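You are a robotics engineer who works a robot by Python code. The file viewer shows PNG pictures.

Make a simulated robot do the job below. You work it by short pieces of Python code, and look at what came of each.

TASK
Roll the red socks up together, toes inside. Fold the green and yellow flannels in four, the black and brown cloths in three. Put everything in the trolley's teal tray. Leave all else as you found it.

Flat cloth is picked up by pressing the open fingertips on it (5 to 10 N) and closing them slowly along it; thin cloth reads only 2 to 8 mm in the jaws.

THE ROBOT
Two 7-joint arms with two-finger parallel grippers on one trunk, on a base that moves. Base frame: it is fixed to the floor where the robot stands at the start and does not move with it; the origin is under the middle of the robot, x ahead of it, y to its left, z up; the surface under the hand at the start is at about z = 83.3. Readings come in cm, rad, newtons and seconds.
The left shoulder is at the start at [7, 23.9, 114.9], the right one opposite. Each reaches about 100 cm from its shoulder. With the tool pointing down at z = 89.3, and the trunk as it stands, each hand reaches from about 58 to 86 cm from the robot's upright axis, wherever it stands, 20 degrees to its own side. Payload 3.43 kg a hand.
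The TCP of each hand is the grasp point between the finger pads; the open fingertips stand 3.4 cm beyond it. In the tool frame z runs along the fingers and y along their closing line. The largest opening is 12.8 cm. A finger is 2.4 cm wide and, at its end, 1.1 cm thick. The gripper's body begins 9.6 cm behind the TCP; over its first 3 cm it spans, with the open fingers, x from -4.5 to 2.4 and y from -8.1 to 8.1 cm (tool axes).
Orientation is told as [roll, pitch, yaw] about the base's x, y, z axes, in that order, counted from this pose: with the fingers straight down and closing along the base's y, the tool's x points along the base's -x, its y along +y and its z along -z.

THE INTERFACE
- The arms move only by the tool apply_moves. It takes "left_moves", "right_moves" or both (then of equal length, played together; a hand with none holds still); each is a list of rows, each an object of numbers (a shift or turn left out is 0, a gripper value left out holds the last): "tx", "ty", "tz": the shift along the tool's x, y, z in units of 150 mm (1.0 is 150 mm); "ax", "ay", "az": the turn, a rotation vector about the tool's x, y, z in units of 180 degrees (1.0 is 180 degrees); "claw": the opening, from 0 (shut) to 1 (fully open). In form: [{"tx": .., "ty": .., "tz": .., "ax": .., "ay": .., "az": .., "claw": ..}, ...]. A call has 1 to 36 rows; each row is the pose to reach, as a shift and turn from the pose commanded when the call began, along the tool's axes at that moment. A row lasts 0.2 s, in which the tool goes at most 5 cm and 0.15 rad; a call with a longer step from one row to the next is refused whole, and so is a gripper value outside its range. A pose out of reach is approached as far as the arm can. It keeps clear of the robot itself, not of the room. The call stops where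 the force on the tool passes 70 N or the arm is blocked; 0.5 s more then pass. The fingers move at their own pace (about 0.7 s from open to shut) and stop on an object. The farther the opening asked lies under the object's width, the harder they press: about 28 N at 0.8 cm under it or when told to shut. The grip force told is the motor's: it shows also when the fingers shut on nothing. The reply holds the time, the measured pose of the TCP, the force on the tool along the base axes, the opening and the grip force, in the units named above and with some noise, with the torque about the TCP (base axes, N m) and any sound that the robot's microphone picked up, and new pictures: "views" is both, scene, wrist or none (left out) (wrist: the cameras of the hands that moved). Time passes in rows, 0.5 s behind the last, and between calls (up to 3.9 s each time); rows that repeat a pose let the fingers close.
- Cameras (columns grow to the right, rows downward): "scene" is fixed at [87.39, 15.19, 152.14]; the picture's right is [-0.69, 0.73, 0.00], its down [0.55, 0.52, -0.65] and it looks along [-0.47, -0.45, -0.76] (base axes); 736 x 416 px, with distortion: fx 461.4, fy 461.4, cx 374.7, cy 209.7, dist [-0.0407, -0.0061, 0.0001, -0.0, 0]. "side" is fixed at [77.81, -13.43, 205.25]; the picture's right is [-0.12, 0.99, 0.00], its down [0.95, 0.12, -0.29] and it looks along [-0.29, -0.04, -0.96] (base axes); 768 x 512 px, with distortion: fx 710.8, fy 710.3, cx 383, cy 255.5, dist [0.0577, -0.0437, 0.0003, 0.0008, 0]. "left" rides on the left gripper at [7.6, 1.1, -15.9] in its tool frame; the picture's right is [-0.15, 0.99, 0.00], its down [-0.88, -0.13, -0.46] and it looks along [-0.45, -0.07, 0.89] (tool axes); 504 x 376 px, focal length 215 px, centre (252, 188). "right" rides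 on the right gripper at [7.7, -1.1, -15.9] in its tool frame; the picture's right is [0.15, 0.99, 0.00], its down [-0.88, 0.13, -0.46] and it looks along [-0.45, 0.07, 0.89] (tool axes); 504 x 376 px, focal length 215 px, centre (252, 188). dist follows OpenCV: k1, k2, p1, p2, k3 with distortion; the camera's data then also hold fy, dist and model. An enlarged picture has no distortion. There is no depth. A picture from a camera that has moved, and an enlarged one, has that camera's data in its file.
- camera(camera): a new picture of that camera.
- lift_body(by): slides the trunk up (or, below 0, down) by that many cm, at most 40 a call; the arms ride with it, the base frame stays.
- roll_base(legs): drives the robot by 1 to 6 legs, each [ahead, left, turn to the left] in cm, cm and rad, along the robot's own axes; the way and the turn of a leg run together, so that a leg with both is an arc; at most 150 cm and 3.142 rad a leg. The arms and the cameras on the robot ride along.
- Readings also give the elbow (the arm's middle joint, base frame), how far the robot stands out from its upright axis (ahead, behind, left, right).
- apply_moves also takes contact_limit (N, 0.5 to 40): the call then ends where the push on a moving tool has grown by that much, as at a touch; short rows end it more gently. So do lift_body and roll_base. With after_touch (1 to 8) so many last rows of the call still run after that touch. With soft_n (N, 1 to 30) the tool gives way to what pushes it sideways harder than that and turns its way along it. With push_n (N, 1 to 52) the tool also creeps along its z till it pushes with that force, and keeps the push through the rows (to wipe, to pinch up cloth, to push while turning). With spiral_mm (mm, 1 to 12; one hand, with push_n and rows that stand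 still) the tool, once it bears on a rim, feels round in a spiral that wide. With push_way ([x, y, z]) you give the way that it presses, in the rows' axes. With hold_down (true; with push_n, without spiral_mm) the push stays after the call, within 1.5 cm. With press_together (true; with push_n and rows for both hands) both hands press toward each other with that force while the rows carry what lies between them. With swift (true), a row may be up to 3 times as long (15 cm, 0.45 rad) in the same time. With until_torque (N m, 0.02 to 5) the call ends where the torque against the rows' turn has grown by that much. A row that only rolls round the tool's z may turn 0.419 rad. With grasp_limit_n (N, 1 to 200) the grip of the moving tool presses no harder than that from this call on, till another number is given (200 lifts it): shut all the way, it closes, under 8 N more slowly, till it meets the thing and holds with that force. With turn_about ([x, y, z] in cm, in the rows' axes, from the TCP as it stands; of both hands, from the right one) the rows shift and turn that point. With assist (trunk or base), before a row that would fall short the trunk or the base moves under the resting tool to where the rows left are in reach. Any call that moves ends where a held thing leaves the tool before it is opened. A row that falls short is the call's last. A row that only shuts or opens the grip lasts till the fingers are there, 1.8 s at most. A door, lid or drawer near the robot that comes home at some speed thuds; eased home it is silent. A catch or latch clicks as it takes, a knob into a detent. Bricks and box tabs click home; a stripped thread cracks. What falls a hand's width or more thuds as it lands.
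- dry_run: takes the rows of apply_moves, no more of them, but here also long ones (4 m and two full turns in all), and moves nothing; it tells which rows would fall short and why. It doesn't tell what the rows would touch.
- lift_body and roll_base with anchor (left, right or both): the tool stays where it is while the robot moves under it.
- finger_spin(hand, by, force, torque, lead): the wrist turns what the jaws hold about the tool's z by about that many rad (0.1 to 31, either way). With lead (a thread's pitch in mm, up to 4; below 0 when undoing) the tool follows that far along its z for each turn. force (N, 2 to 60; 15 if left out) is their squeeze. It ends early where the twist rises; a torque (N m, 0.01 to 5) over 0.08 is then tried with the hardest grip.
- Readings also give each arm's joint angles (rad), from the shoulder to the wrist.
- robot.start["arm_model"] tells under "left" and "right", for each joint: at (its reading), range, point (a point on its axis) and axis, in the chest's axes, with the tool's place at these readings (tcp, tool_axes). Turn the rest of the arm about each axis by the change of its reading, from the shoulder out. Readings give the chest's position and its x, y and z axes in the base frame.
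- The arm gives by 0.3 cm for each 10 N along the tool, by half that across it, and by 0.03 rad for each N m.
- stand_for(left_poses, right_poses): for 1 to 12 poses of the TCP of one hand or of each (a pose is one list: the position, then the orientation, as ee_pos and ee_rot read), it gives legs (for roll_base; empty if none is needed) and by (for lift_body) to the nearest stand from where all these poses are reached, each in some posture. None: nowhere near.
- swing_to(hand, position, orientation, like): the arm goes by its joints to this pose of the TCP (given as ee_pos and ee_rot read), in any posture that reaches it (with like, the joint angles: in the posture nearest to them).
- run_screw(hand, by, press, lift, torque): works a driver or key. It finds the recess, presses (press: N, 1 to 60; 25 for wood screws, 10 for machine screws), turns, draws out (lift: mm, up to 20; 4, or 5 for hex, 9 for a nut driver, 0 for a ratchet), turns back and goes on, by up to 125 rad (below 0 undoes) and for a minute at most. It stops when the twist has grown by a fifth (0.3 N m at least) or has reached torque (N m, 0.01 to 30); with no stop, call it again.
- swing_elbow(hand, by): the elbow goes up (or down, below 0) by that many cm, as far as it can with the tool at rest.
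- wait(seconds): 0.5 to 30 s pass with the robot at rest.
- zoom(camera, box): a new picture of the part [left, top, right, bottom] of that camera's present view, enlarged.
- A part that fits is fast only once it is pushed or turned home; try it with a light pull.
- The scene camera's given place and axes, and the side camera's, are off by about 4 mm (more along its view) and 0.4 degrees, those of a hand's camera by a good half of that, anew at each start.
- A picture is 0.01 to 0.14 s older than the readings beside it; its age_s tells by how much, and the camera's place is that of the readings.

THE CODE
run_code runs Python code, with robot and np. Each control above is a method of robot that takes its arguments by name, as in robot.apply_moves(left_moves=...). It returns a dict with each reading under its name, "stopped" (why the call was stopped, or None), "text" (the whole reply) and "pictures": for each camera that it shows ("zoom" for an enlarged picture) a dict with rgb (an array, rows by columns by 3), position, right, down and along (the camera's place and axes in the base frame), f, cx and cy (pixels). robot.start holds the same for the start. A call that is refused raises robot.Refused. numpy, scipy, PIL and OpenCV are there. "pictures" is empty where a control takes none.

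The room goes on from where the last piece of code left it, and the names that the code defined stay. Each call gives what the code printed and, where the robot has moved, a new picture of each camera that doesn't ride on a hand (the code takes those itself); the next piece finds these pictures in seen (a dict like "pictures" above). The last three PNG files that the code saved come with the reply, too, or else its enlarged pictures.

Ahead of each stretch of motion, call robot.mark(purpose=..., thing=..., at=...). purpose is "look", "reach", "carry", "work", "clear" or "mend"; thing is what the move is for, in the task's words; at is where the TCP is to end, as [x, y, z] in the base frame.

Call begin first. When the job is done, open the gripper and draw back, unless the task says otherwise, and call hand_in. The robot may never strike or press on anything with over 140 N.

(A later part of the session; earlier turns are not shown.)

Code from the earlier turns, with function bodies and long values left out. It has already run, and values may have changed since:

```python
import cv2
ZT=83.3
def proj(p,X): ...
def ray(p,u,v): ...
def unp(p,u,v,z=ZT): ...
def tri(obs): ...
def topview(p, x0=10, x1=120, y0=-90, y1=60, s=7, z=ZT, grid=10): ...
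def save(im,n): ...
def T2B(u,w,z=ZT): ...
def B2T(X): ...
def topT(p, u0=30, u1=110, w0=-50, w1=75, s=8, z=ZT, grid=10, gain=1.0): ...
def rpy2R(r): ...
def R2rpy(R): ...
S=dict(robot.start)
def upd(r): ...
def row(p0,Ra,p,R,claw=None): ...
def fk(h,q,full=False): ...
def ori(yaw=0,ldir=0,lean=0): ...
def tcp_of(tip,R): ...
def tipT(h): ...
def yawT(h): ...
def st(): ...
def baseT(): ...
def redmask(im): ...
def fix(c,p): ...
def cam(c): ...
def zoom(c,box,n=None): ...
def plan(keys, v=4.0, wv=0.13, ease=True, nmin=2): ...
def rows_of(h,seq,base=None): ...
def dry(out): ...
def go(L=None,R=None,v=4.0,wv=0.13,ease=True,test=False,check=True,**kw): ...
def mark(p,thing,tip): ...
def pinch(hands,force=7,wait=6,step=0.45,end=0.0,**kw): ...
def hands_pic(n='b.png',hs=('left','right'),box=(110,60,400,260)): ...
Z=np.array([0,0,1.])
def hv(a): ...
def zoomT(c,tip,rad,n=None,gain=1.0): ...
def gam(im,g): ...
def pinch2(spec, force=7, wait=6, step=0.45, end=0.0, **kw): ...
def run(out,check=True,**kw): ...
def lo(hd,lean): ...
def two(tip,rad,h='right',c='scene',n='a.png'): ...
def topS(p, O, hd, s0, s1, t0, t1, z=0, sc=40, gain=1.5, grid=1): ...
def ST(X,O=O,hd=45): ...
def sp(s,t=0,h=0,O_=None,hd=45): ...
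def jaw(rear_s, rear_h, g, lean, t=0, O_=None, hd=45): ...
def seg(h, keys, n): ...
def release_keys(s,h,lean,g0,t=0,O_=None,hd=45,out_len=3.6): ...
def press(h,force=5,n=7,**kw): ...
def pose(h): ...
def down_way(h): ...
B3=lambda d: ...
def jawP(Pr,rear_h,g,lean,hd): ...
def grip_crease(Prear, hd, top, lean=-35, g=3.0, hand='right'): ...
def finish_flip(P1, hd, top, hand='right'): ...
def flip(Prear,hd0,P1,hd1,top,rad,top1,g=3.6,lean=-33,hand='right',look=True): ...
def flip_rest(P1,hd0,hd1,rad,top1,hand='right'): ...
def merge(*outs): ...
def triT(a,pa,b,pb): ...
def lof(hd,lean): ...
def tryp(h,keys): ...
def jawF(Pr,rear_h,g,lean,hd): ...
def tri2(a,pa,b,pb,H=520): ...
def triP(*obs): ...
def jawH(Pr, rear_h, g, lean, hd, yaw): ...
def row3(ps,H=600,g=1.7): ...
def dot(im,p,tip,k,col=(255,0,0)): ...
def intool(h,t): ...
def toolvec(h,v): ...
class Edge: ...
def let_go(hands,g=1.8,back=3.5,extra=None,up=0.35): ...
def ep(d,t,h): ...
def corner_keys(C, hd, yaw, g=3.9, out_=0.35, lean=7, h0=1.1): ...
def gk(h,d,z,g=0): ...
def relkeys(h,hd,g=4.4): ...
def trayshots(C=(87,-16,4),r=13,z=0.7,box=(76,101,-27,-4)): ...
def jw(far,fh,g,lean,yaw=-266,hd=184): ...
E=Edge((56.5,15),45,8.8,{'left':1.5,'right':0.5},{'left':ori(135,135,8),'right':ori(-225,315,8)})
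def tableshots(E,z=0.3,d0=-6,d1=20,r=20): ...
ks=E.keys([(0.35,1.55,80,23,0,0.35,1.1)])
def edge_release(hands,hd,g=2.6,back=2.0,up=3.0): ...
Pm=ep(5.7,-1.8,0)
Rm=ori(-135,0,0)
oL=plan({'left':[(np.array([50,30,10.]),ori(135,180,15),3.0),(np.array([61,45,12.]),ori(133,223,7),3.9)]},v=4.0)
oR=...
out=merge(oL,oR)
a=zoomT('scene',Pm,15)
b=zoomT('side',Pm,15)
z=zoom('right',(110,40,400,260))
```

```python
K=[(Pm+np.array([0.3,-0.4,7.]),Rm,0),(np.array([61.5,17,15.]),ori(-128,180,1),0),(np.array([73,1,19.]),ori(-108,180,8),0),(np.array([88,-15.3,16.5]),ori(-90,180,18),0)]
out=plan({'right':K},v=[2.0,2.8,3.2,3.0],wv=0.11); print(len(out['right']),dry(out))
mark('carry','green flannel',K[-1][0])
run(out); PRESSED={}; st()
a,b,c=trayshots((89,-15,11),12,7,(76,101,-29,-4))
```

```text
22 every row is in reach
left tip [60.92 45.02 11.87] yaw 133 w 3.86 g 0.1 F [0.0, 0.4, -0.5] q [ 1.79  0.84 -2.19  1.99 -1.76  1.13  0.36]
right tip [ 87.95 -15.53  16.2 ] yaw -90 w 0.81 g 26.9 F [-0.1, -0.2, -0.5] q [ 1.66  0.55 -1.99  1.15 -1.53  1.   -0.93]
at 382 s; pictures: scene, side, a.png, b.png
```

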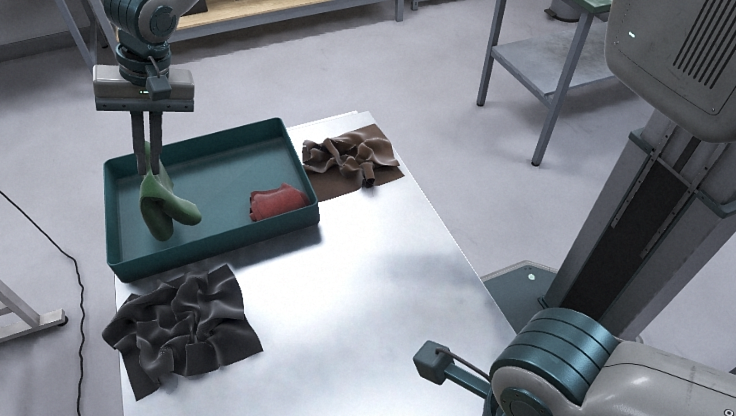

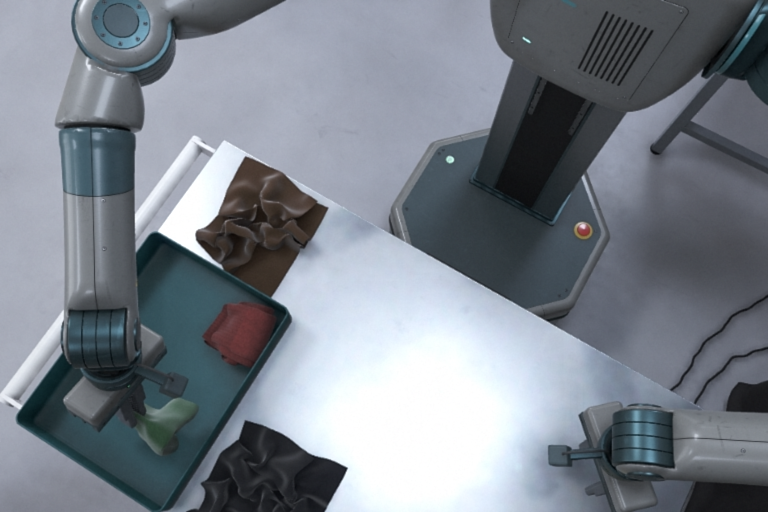

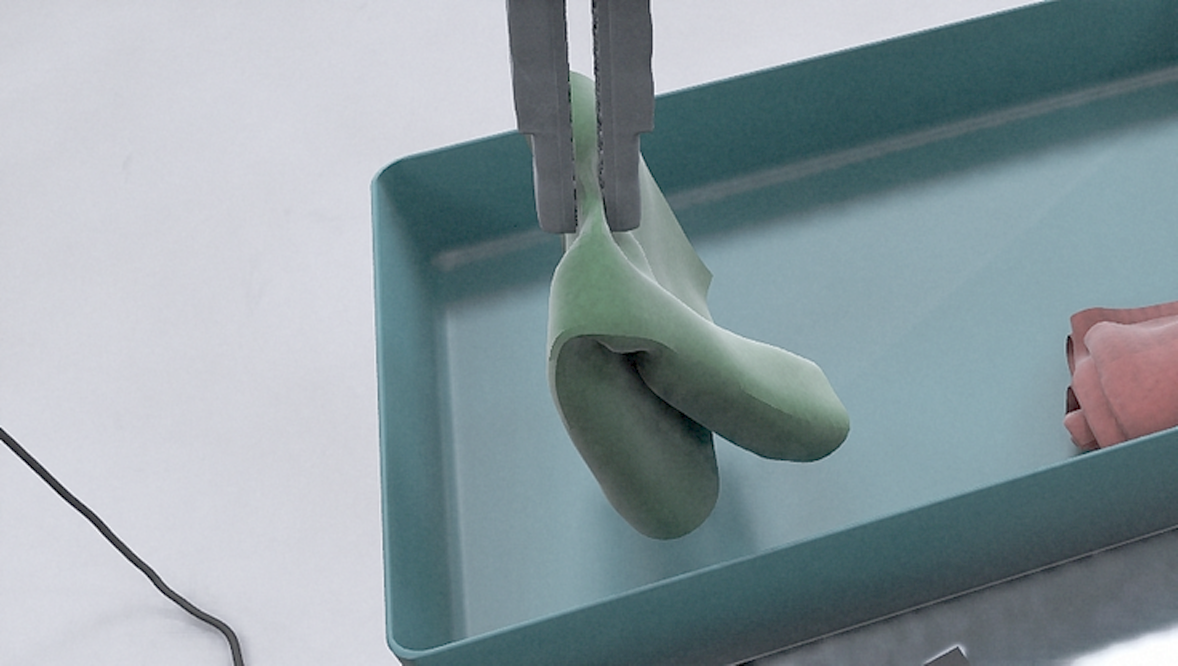

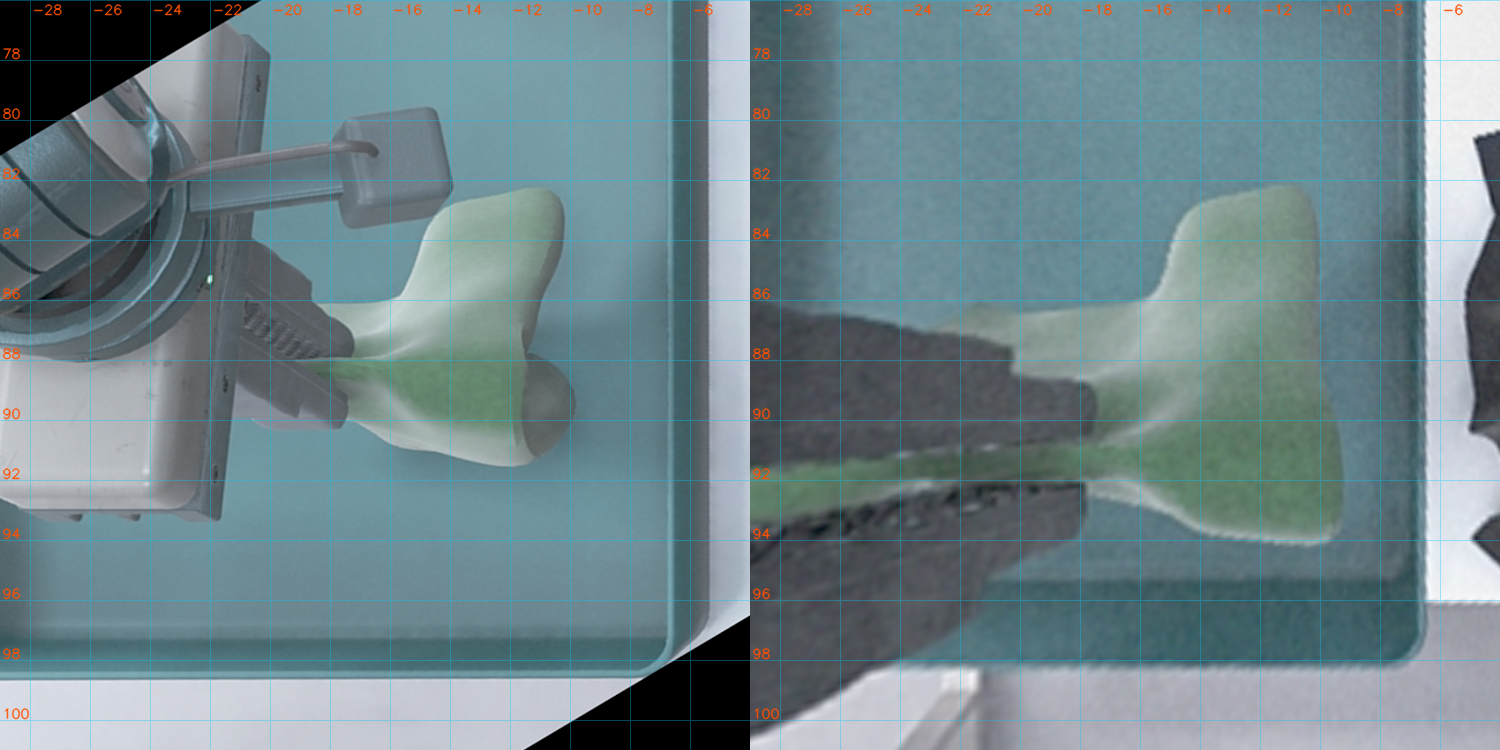

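```python
K=[(np.array([89,-16,17.6]),ori(-140,180,18),0),(np.array([91.5,-16,17.6]),ori(-205,180,21),0),(np.array([95,-15.5,15.5]),ori(-268,180,27),0)]
out=plan({'right':K},v=1.5,wv=0.14); print(len(out['right']),dry({'right':out['right'][:-1]}))
mark('carry','green flannel',K[-1][0])
run({'right':out['right'][:13]}); run({'right':out['right'][13:]}); st()
a,b,c=trayshots((95,-15,10),12,6,(82,107,-29,-4))
```

```text
24 every row is in reach
left tip [60.93 45.02 11.86] yaw 133 w 3.86 g 0.2 F [-0.4, 0.3, -0.4] q [ 1.79  0.84 -2.19  1.99 -1.76  1.13  0.36]
right tip [ 95.   -15.45  15.49] yaw 92 w 0.81 g 26.5 F [0.1, -1.0, -0.6] q [ 1.61  0.46 -2.03  0.95 -1.55  0.82  2.12]
at 390 s; pictures: scene, side, a.png, b.png
```

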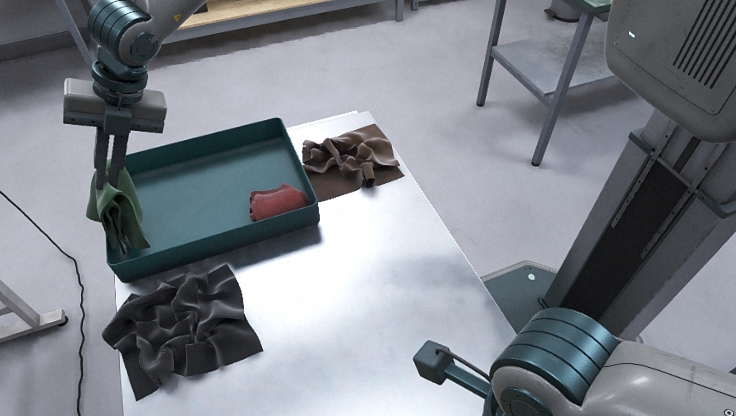

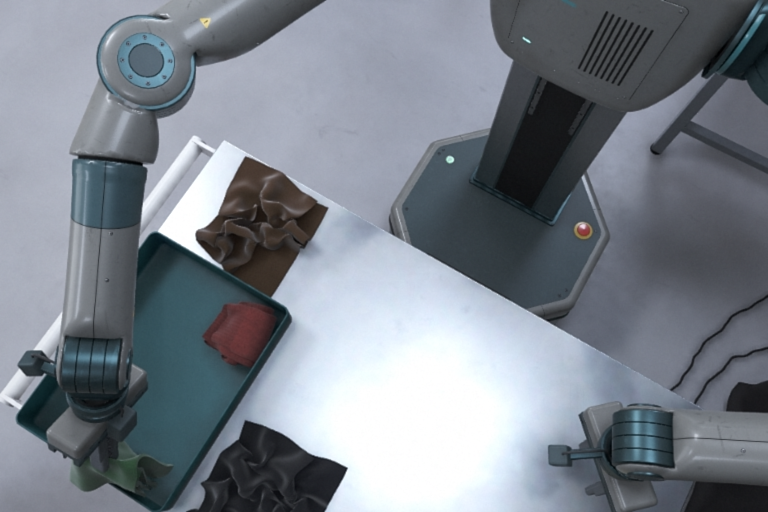

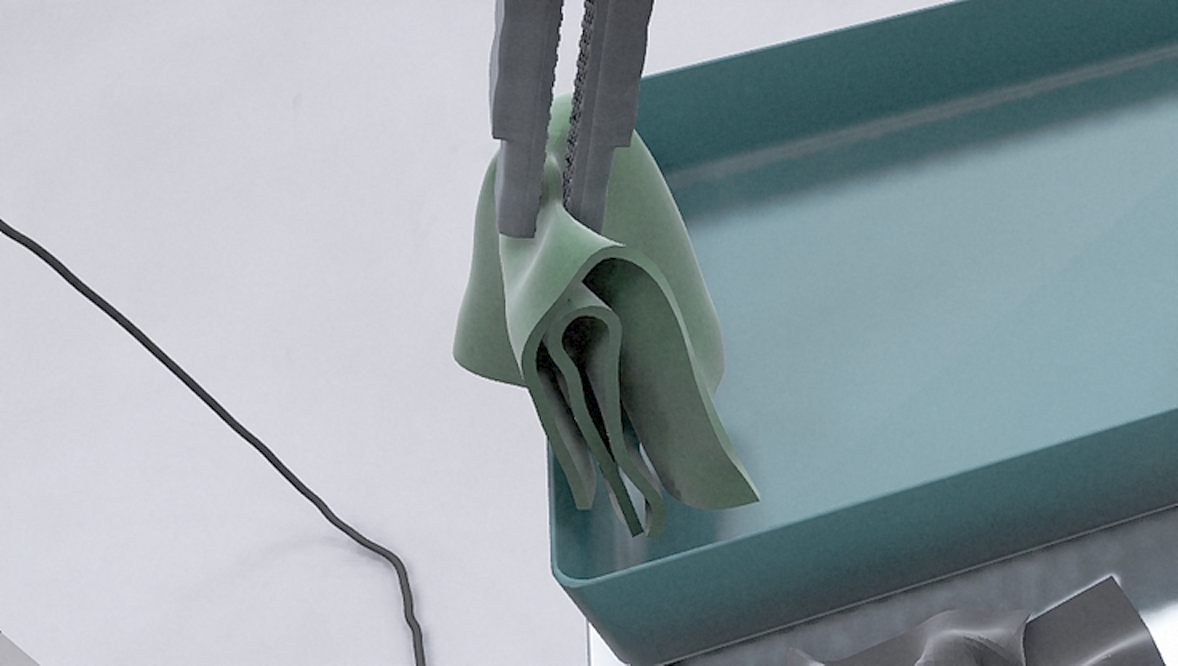

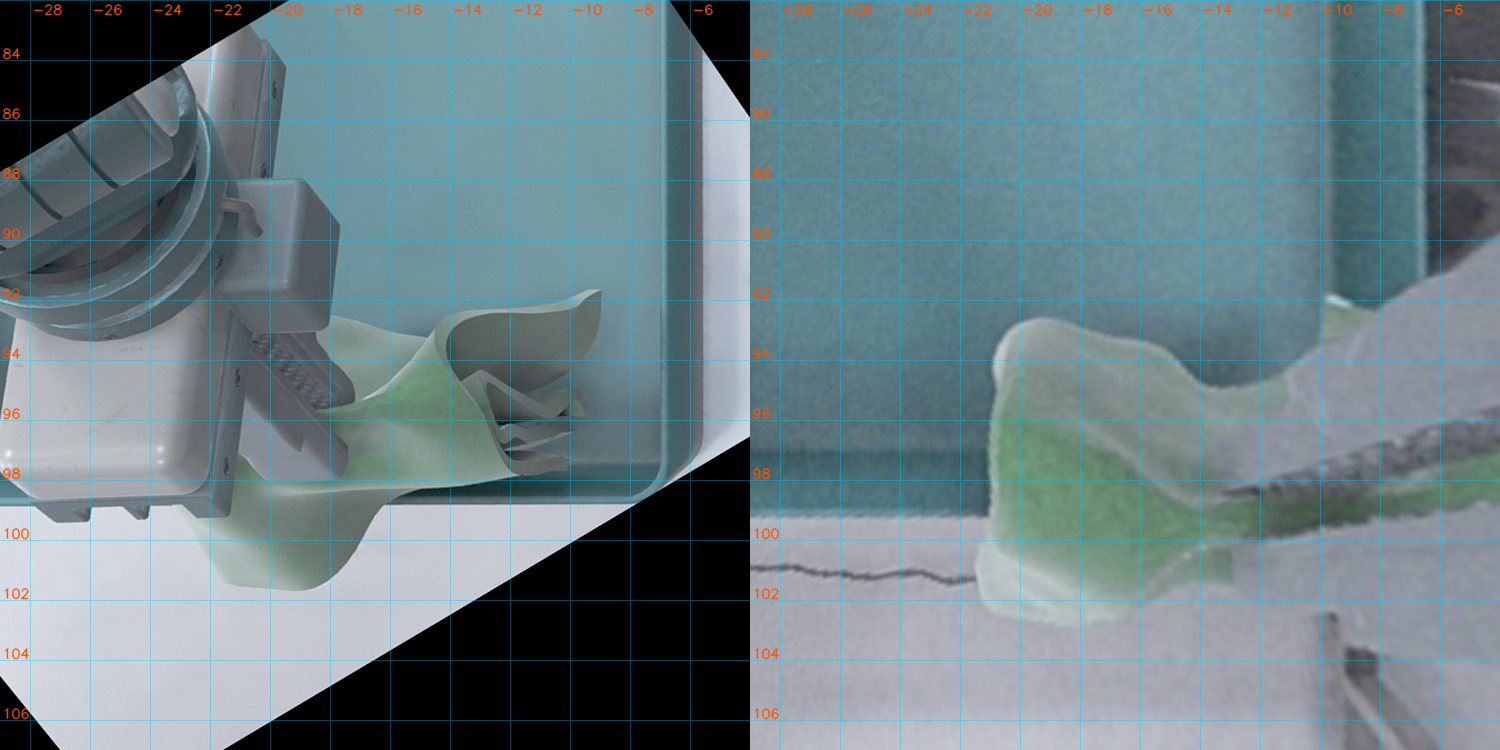

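```python
def px_top(p,box,x,y,z,s=30):
    u=box[0]+y/s; w=box[2]+x/s; return proj(p,T2B(u,w,ZT+z))
box=(82,107,-29,-4)
for nm,sa,(x,y) in[('near outer',(758,500),(600,290)),('inner near',(650,535),(585,415)),('inner far',(636,535),(570,433)),('far outer',(583,508),(567,462))]:
    q=px_top(b,box,x,y,6); print(nm,triP((a,*sa,1.6),(b,q[0],q[1],1)))
```

```text
near outer (array([91.65, -9.27,  5.04]), array([0.14, 0.14]))
inner near (array([ 95.93, -10.05,   4.03]), array([0.24, 0.24]))
inner far (array([ 96.61, -10.68,   3.56]), array([0.26, 0.26]))
far outer (array([97.17, -9.99,  6.56]), array([0.13, 0.13]))
at 390 s; pictures: none, as the robot has not moved
```

```python
w_=-15.8
P=[(95.2,12.8,28),(92.8,11.0,30),(89.3,9.8,33),(85.3,7.5,37),(82.3,4.7,40),(80.8,2.5,42)]
K=[(np.array([u_,w_,h_]),ori(-269,180,l_),0) for u_,h_,l_ in P]
out=plan({'right':K},v=1.4); print(len(out['right']),dry(out))
mark('carry','green flannel',K[-1][0])
run(out); st()
a,b,c=trayshots((86,-15,2),12,1.5,(74,99,-27,-4))
```

```text
17 every row is in reach
left tip [60.92 44.98 11.91] yaw 133 w 3.86 g 0.1 F [0.1, 0.4, -0.4] q [ 1.78  0.84 -2.19  1.99 -1.76  1.13  0.36]
right tip [ 80.83 -15.84   2.57] yaw 91 w 0.81 g 26.5 F [0.6, -1.3, -0.3] q [ 1.04  0.8  -1.52  1.63 -2.69  0.9   2.8 ]
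at 394 s; pictures: scene, side, a.png, b.png
```

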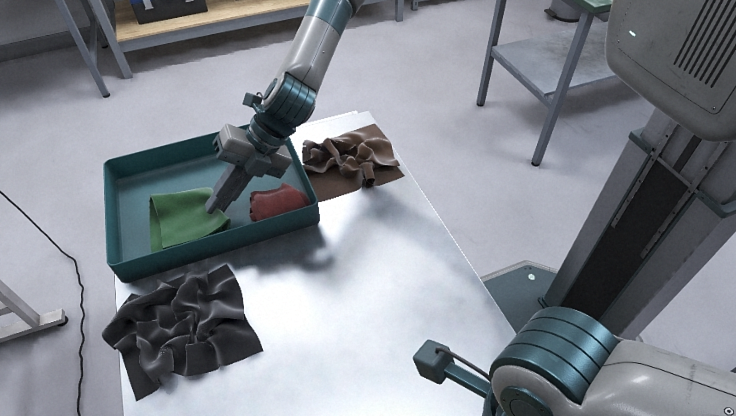

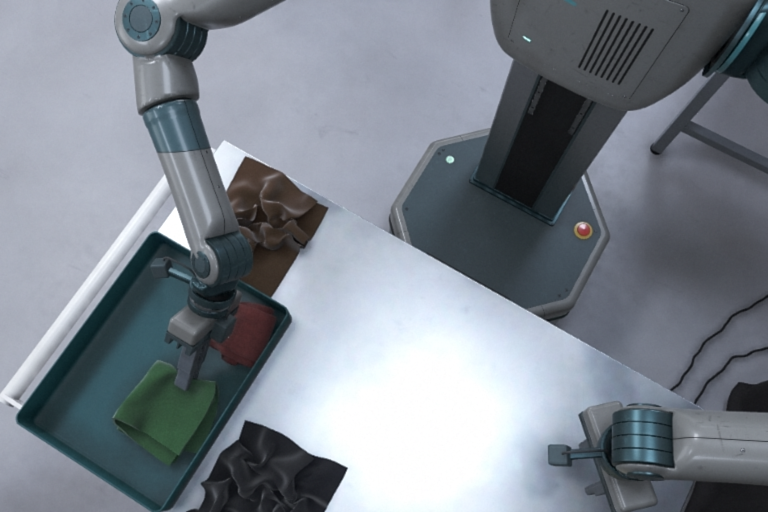

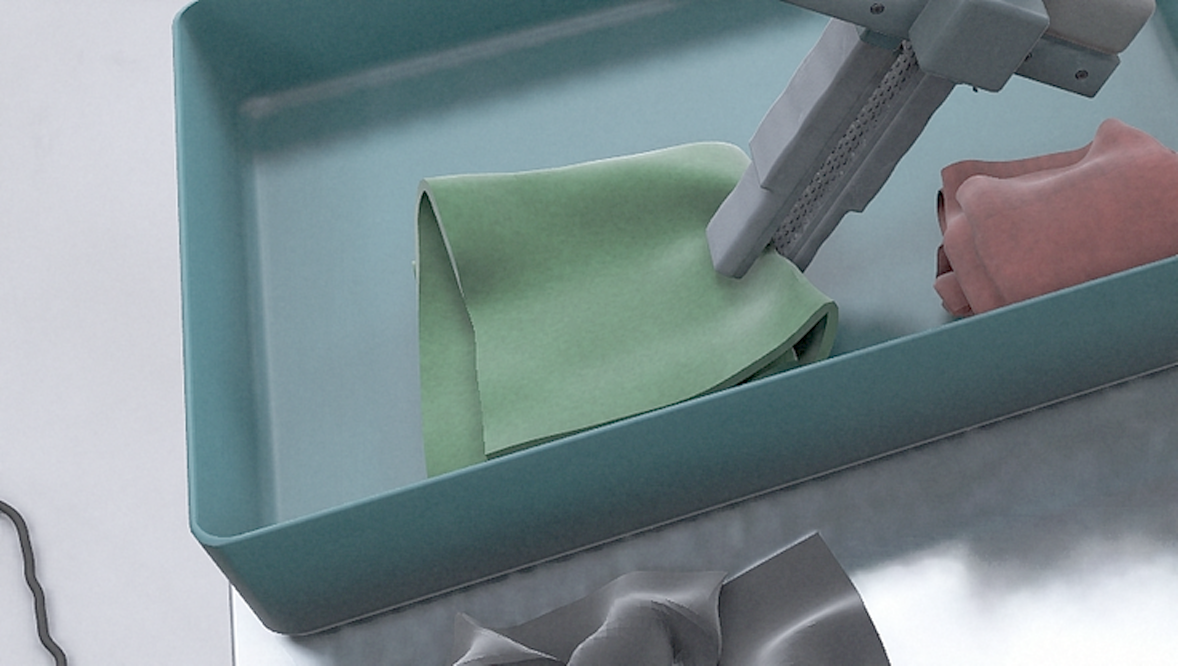

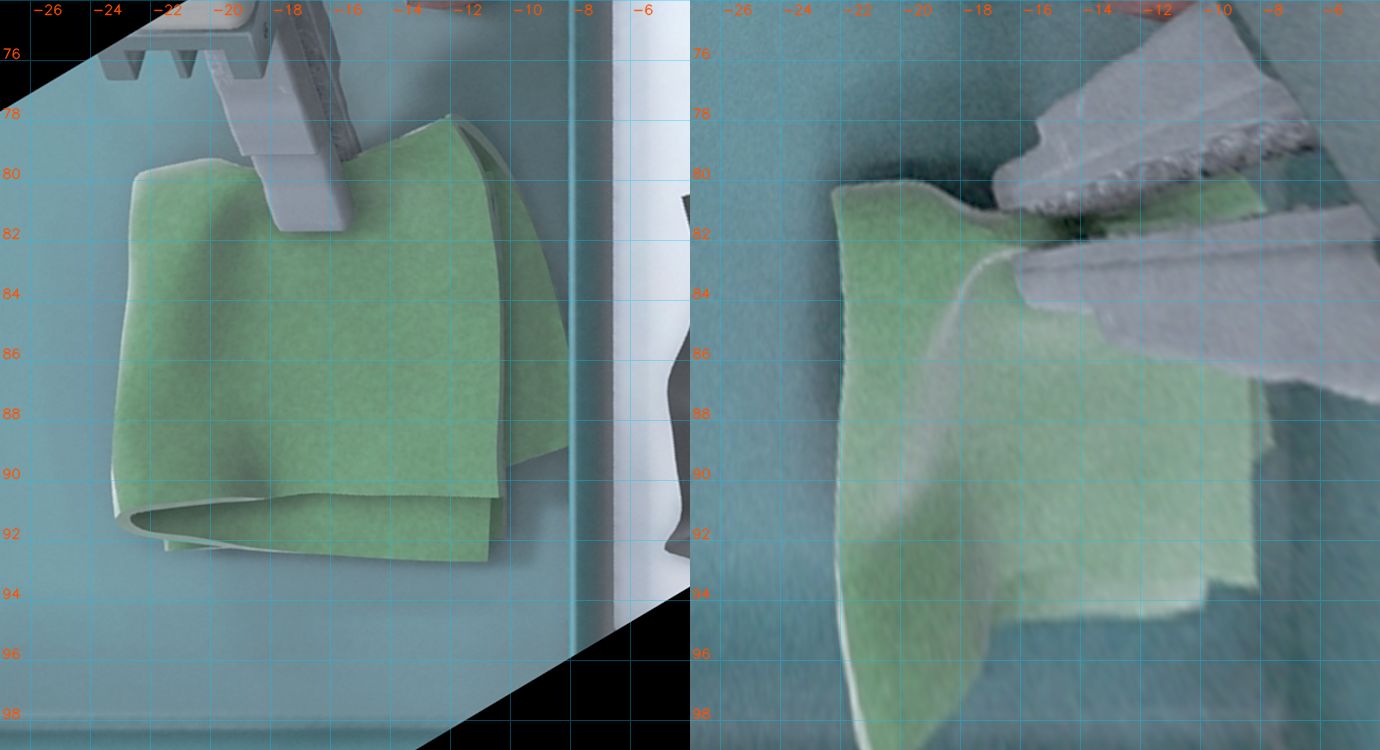

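```python
K=[(np.array([82.0,-15.4,6.2]),ori(-269,180,38),0),(np.array([81.6,-13.7,6.2]),ori(-269,180,38),0),(np.array([80.0,-13.9,2.3]),ori(-269,180,41),0)]
mark('work','green flannel',K[-1][0])
go(R=K,v=1.2); st()
a,b,c=trayshots((86,-15,2),12,1.5,(74,99,-27,-4))
```

```text
left tip [60.91 45.   11.93] yaw 133 w 3.86 g 0.1 F [0.0, 0.5, -0.5] q [ 1.78  0.84 -2.19  1.99 -1.76  1.13  0.36]
right tip [ 79.94 -13.87   2.37] yaw 92 w 0.81 g 26.7 F [0.6, -1.0, 0.5] q [ 0.98  0.78 -1.43  1.66 -2.7   0.96  2.75]
at 397 s; pictures: scene, side, a.png, b.png
```

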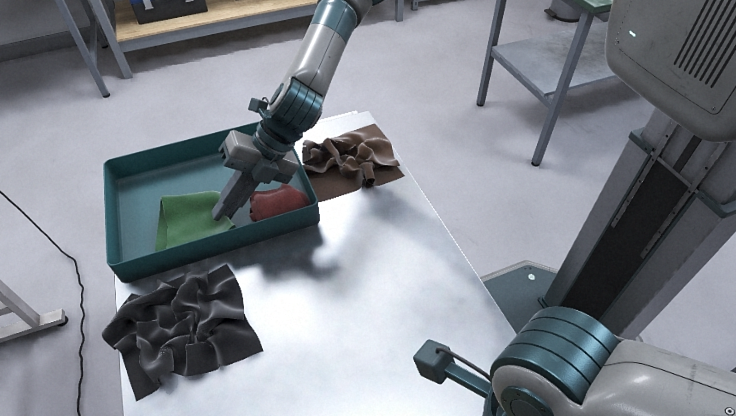

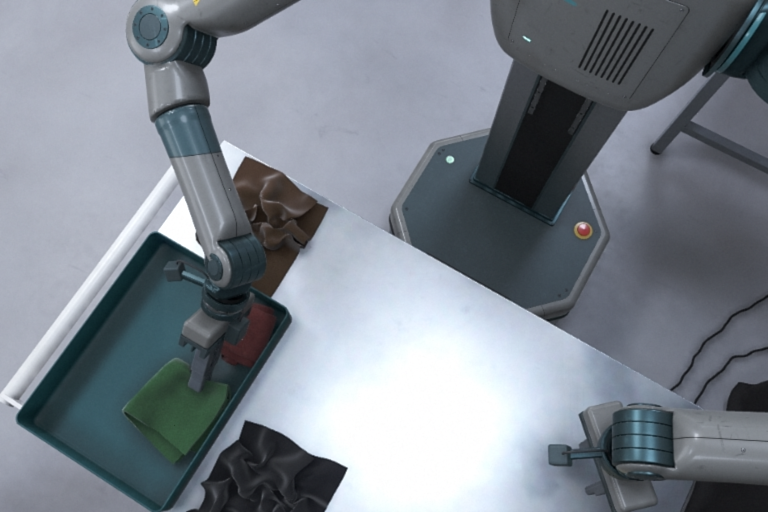

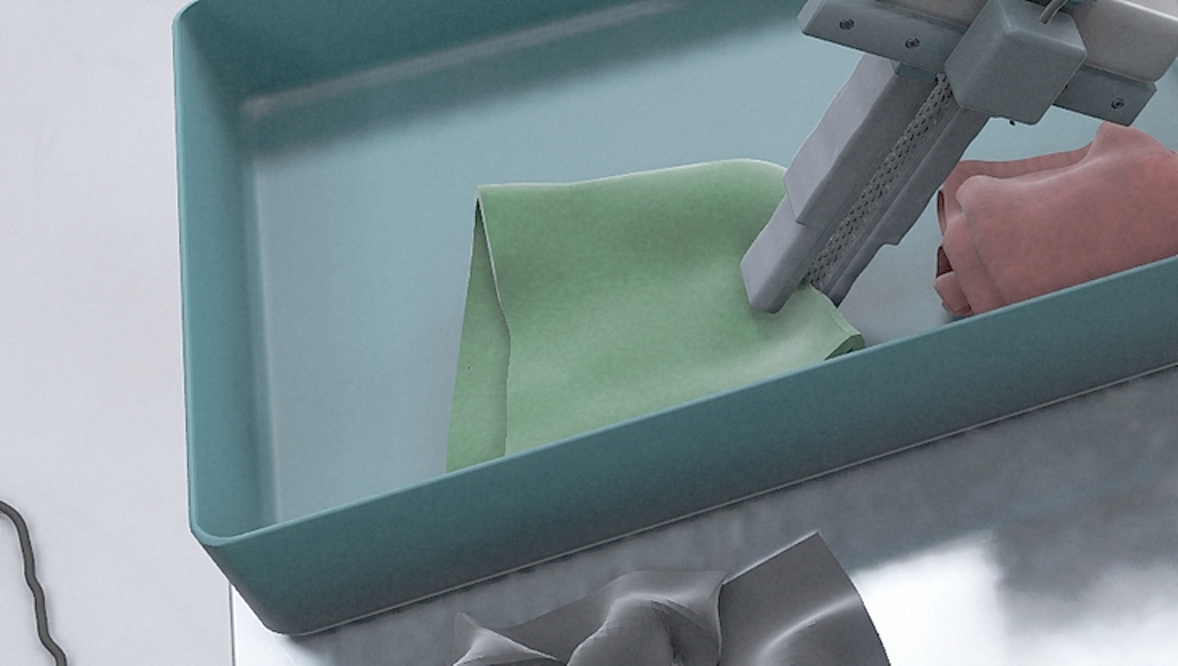

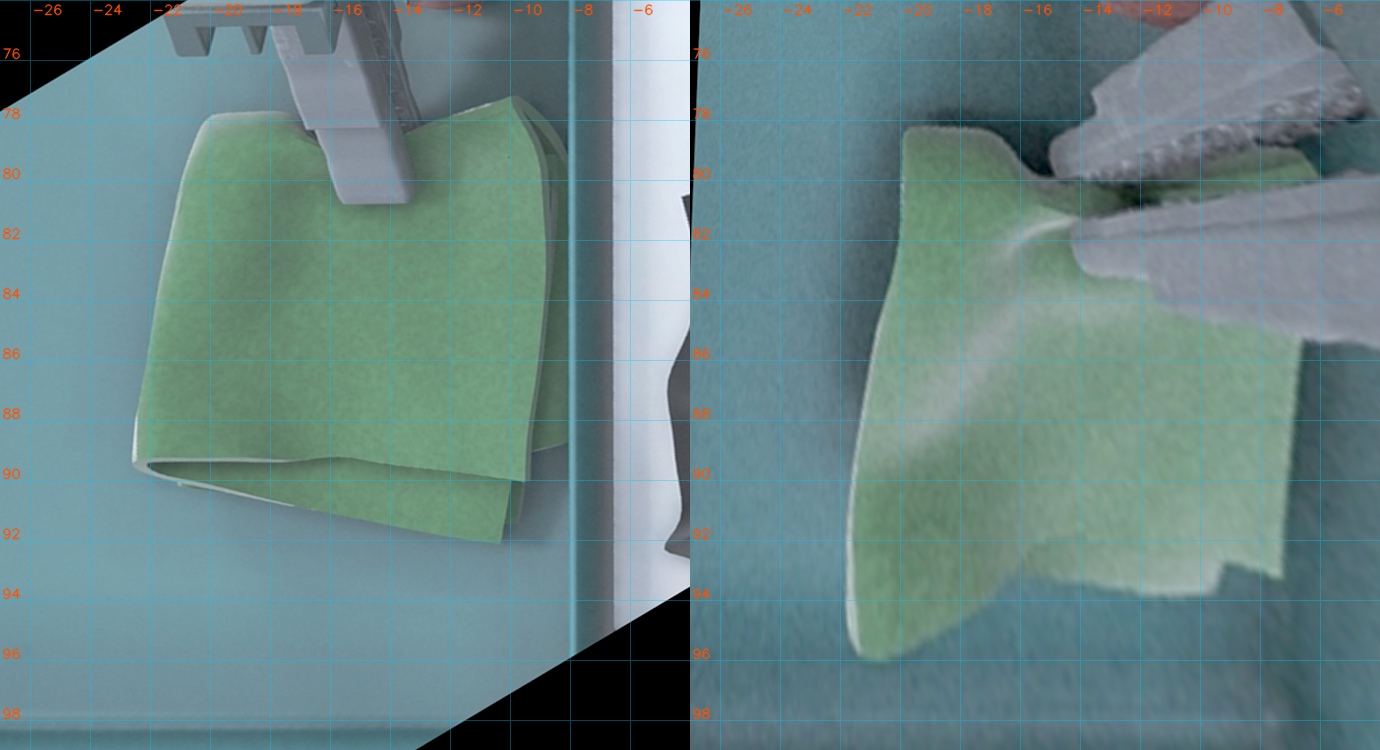

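```python
K=[(np.array([82.0,-14.2,1.9]),ori(-267,182,41),0),(np.array([86.6,-14.5,1.9]),ori(-263,186,41),0)]
mark('carry','green flannel',K[-1][0])
go(R=K,v=1.0); st()
a,b,c=trayshots((91,-15,2),11,1.5,(78,103,-27,-4))
```

```text
left tip [60.87 45.02 11.92] yaw 133 w 3.86 g 0.0 F [0.2, 0.4, -1.0] q [ 1.78  0.84 -2.19  1.99 -1.76  1.13  0.36]
right tip [ 86.43 -14.5    2.03] yaw 97 w 0.81 g 26.9 F [-3.7, 0.8, 3.6] q [ 1.05  0.7  -1.45  1.39 -2.52  0.76  2.5 ]
at 399 s; pictures: scene, side, a.png, b.png
```

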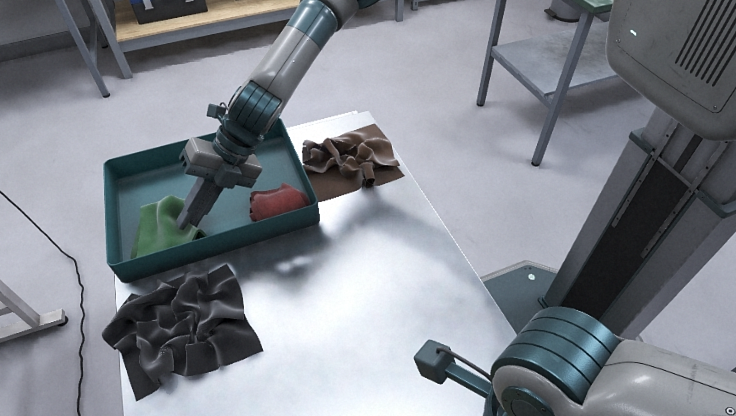

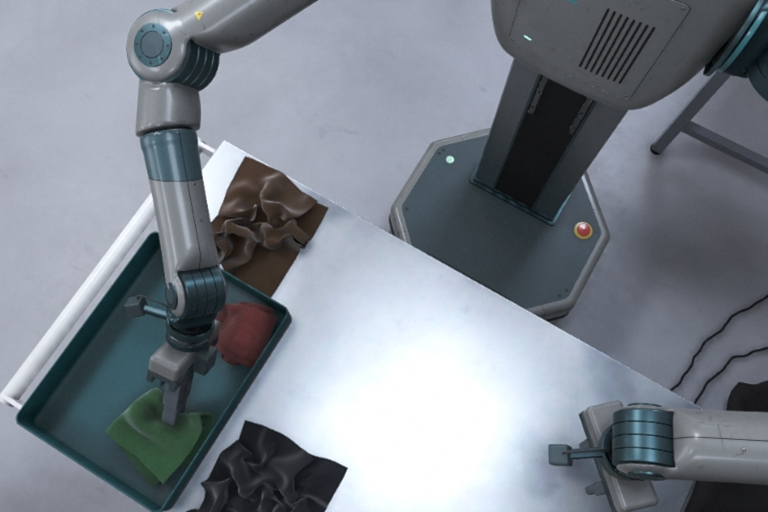

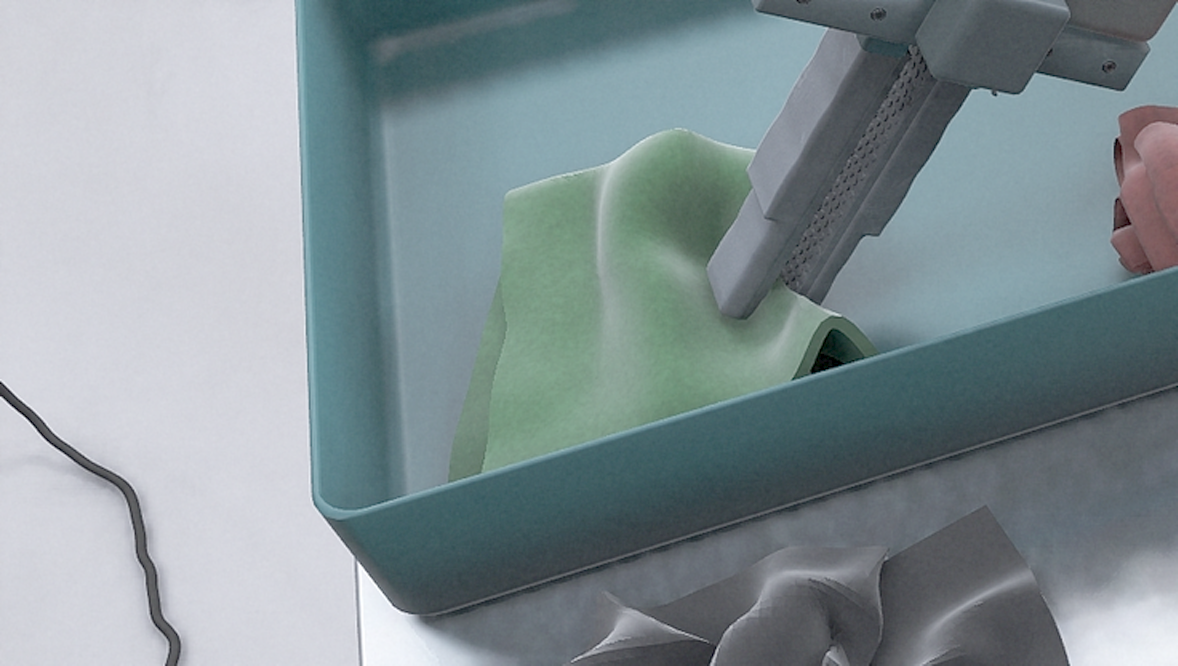

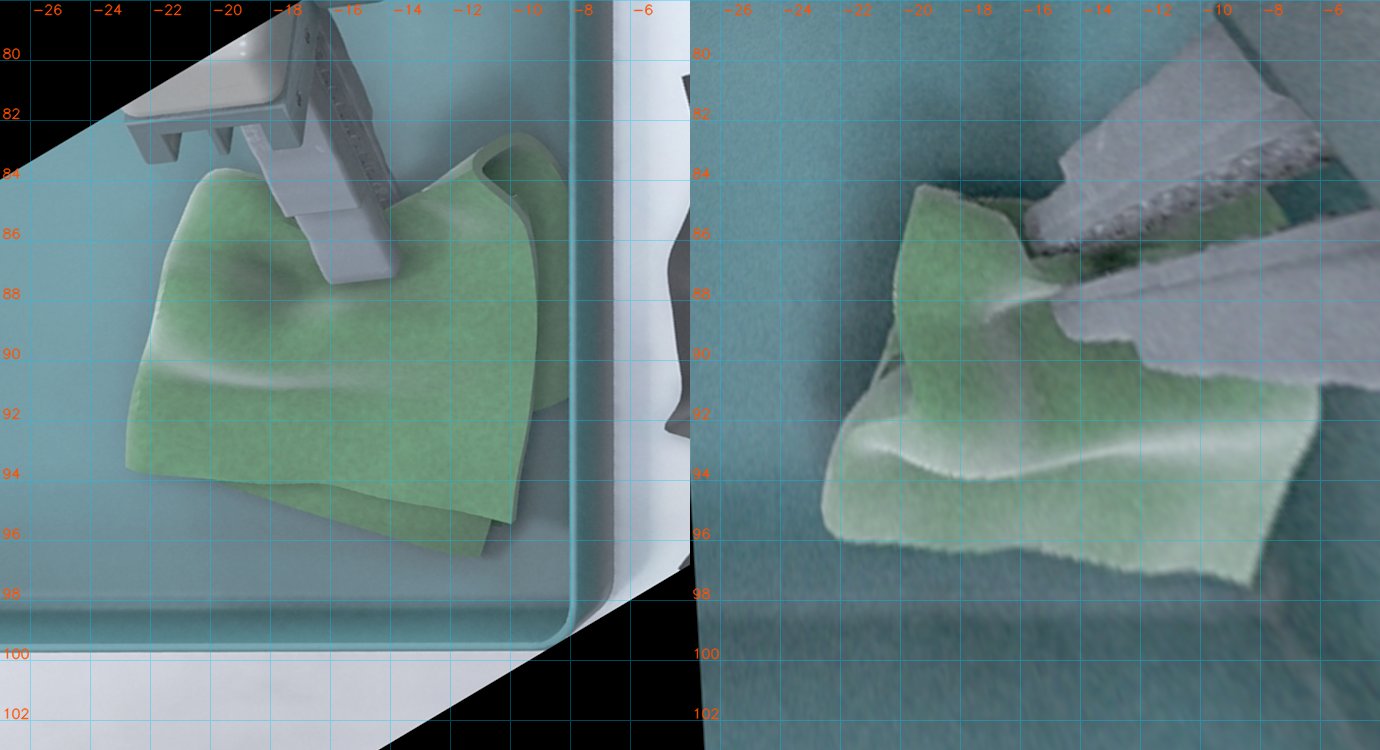

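```python
K=[(np.array([85.0,-14.4,4.6]),ori(-265,184,40),0),(np.array([82.3,-14.3,4.4]),ori(-267,182,40),0),(np.array([80.2,-14.5,2.3]),ori(-268,181,41),0)]
mark('mend','green flannel',K[-1][0])
go(R=K,v=1.2); st()
a,b,c=trayshots((86,-15,2),11,1.5,(74,99,-27,-4))
```

```text
left tip [60.91 44.99 11.91] yaw 133 w 3.86 g 0.1 F [0.0, 0.0, -0.6] q [ 1.78  0.84 -2.19  1.99 -1.76  1.13  0.36]
right tip [ 80.38 -14.48   2.12] yaw 93 w 0.81 g 26.6 F [1.1, -1.5, 1.0] q [ 0.98  0.78 -1.43  1.63 -2.67  0.93  2.71]
at 402 s; pictures: scene, side, a.png, b.png
```

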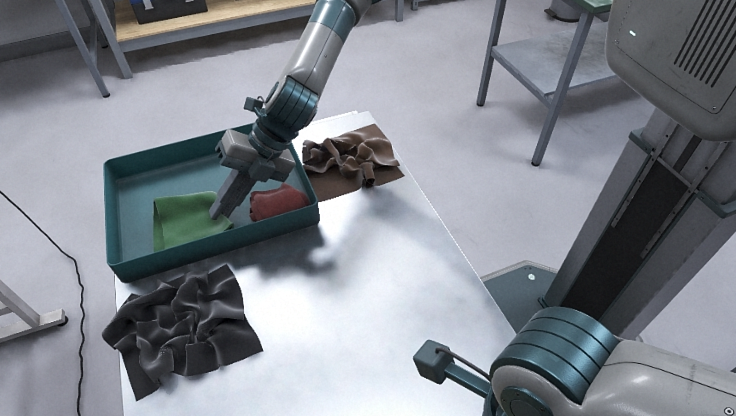

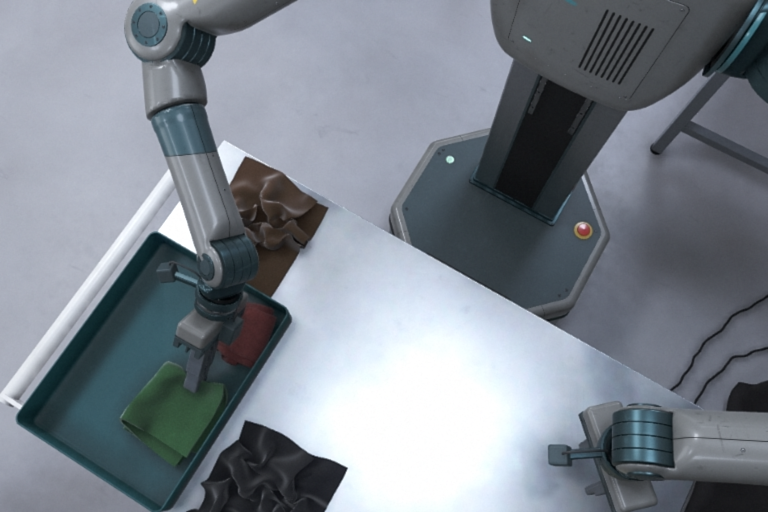

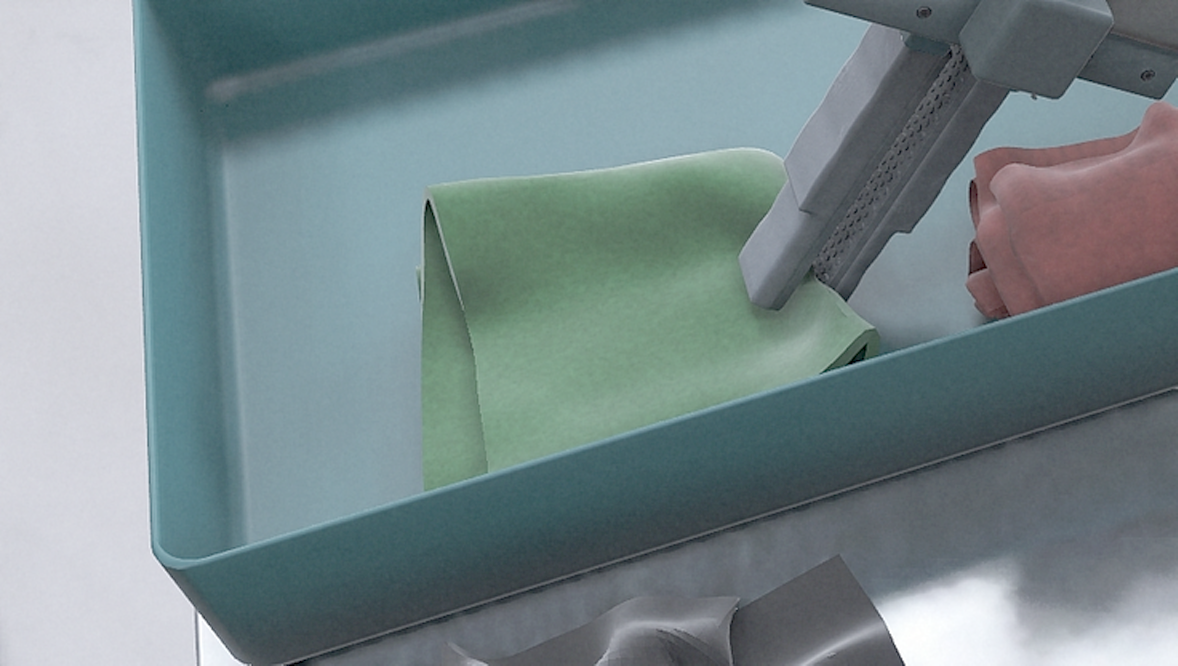

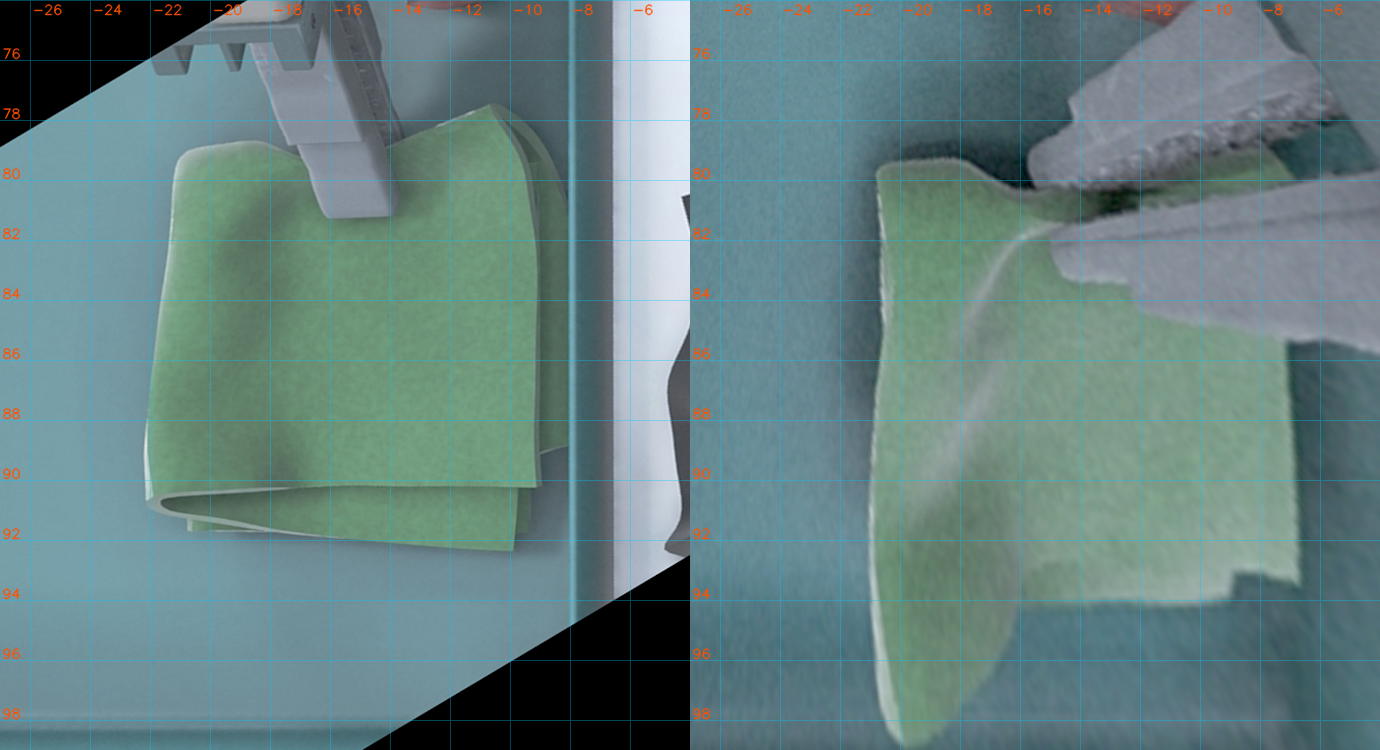

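```python
t=tipT('right'); R_=pose('right')[1]
far=np.array([80.7,-14.48,0])
keys=[(t,R_,0.8),jw(far,2.7,1.9,35,-268,181),jw(far,3.0,2.7,29,-268,181),jw(far+0.5*hv(181),4.6,2.7,28,-268,181),jw(far+0.5*hv(1),7.5,2.5,27,-268,181)]
mark('clear','green flannel',keys[-1][0])
run({'right':seg('right',keys,[2,2,2,2])}); st()
a,b,c=trayshots((86,-15,2),11,1.5,(74,99,-27,-4))
```

```text
left tip [60.91 44.99 11.92] yaw 133 w 3.86 g 0.1 F [0.4, 0.1, -0.9] q [ 1.78  0.84 -2.19  1.99 -1.76  1.13  0.36]
right tip [ 80.03 -14.49   6.9 ] yaw 92 w 2.4 g 0.1 F [0.1, -0.9, -0.9] q [ 1.16  0.76 -1.44  1.58 -2.25  1.11  2.48]
at 404 s; pictures: scene, side, a.png, b.png
```

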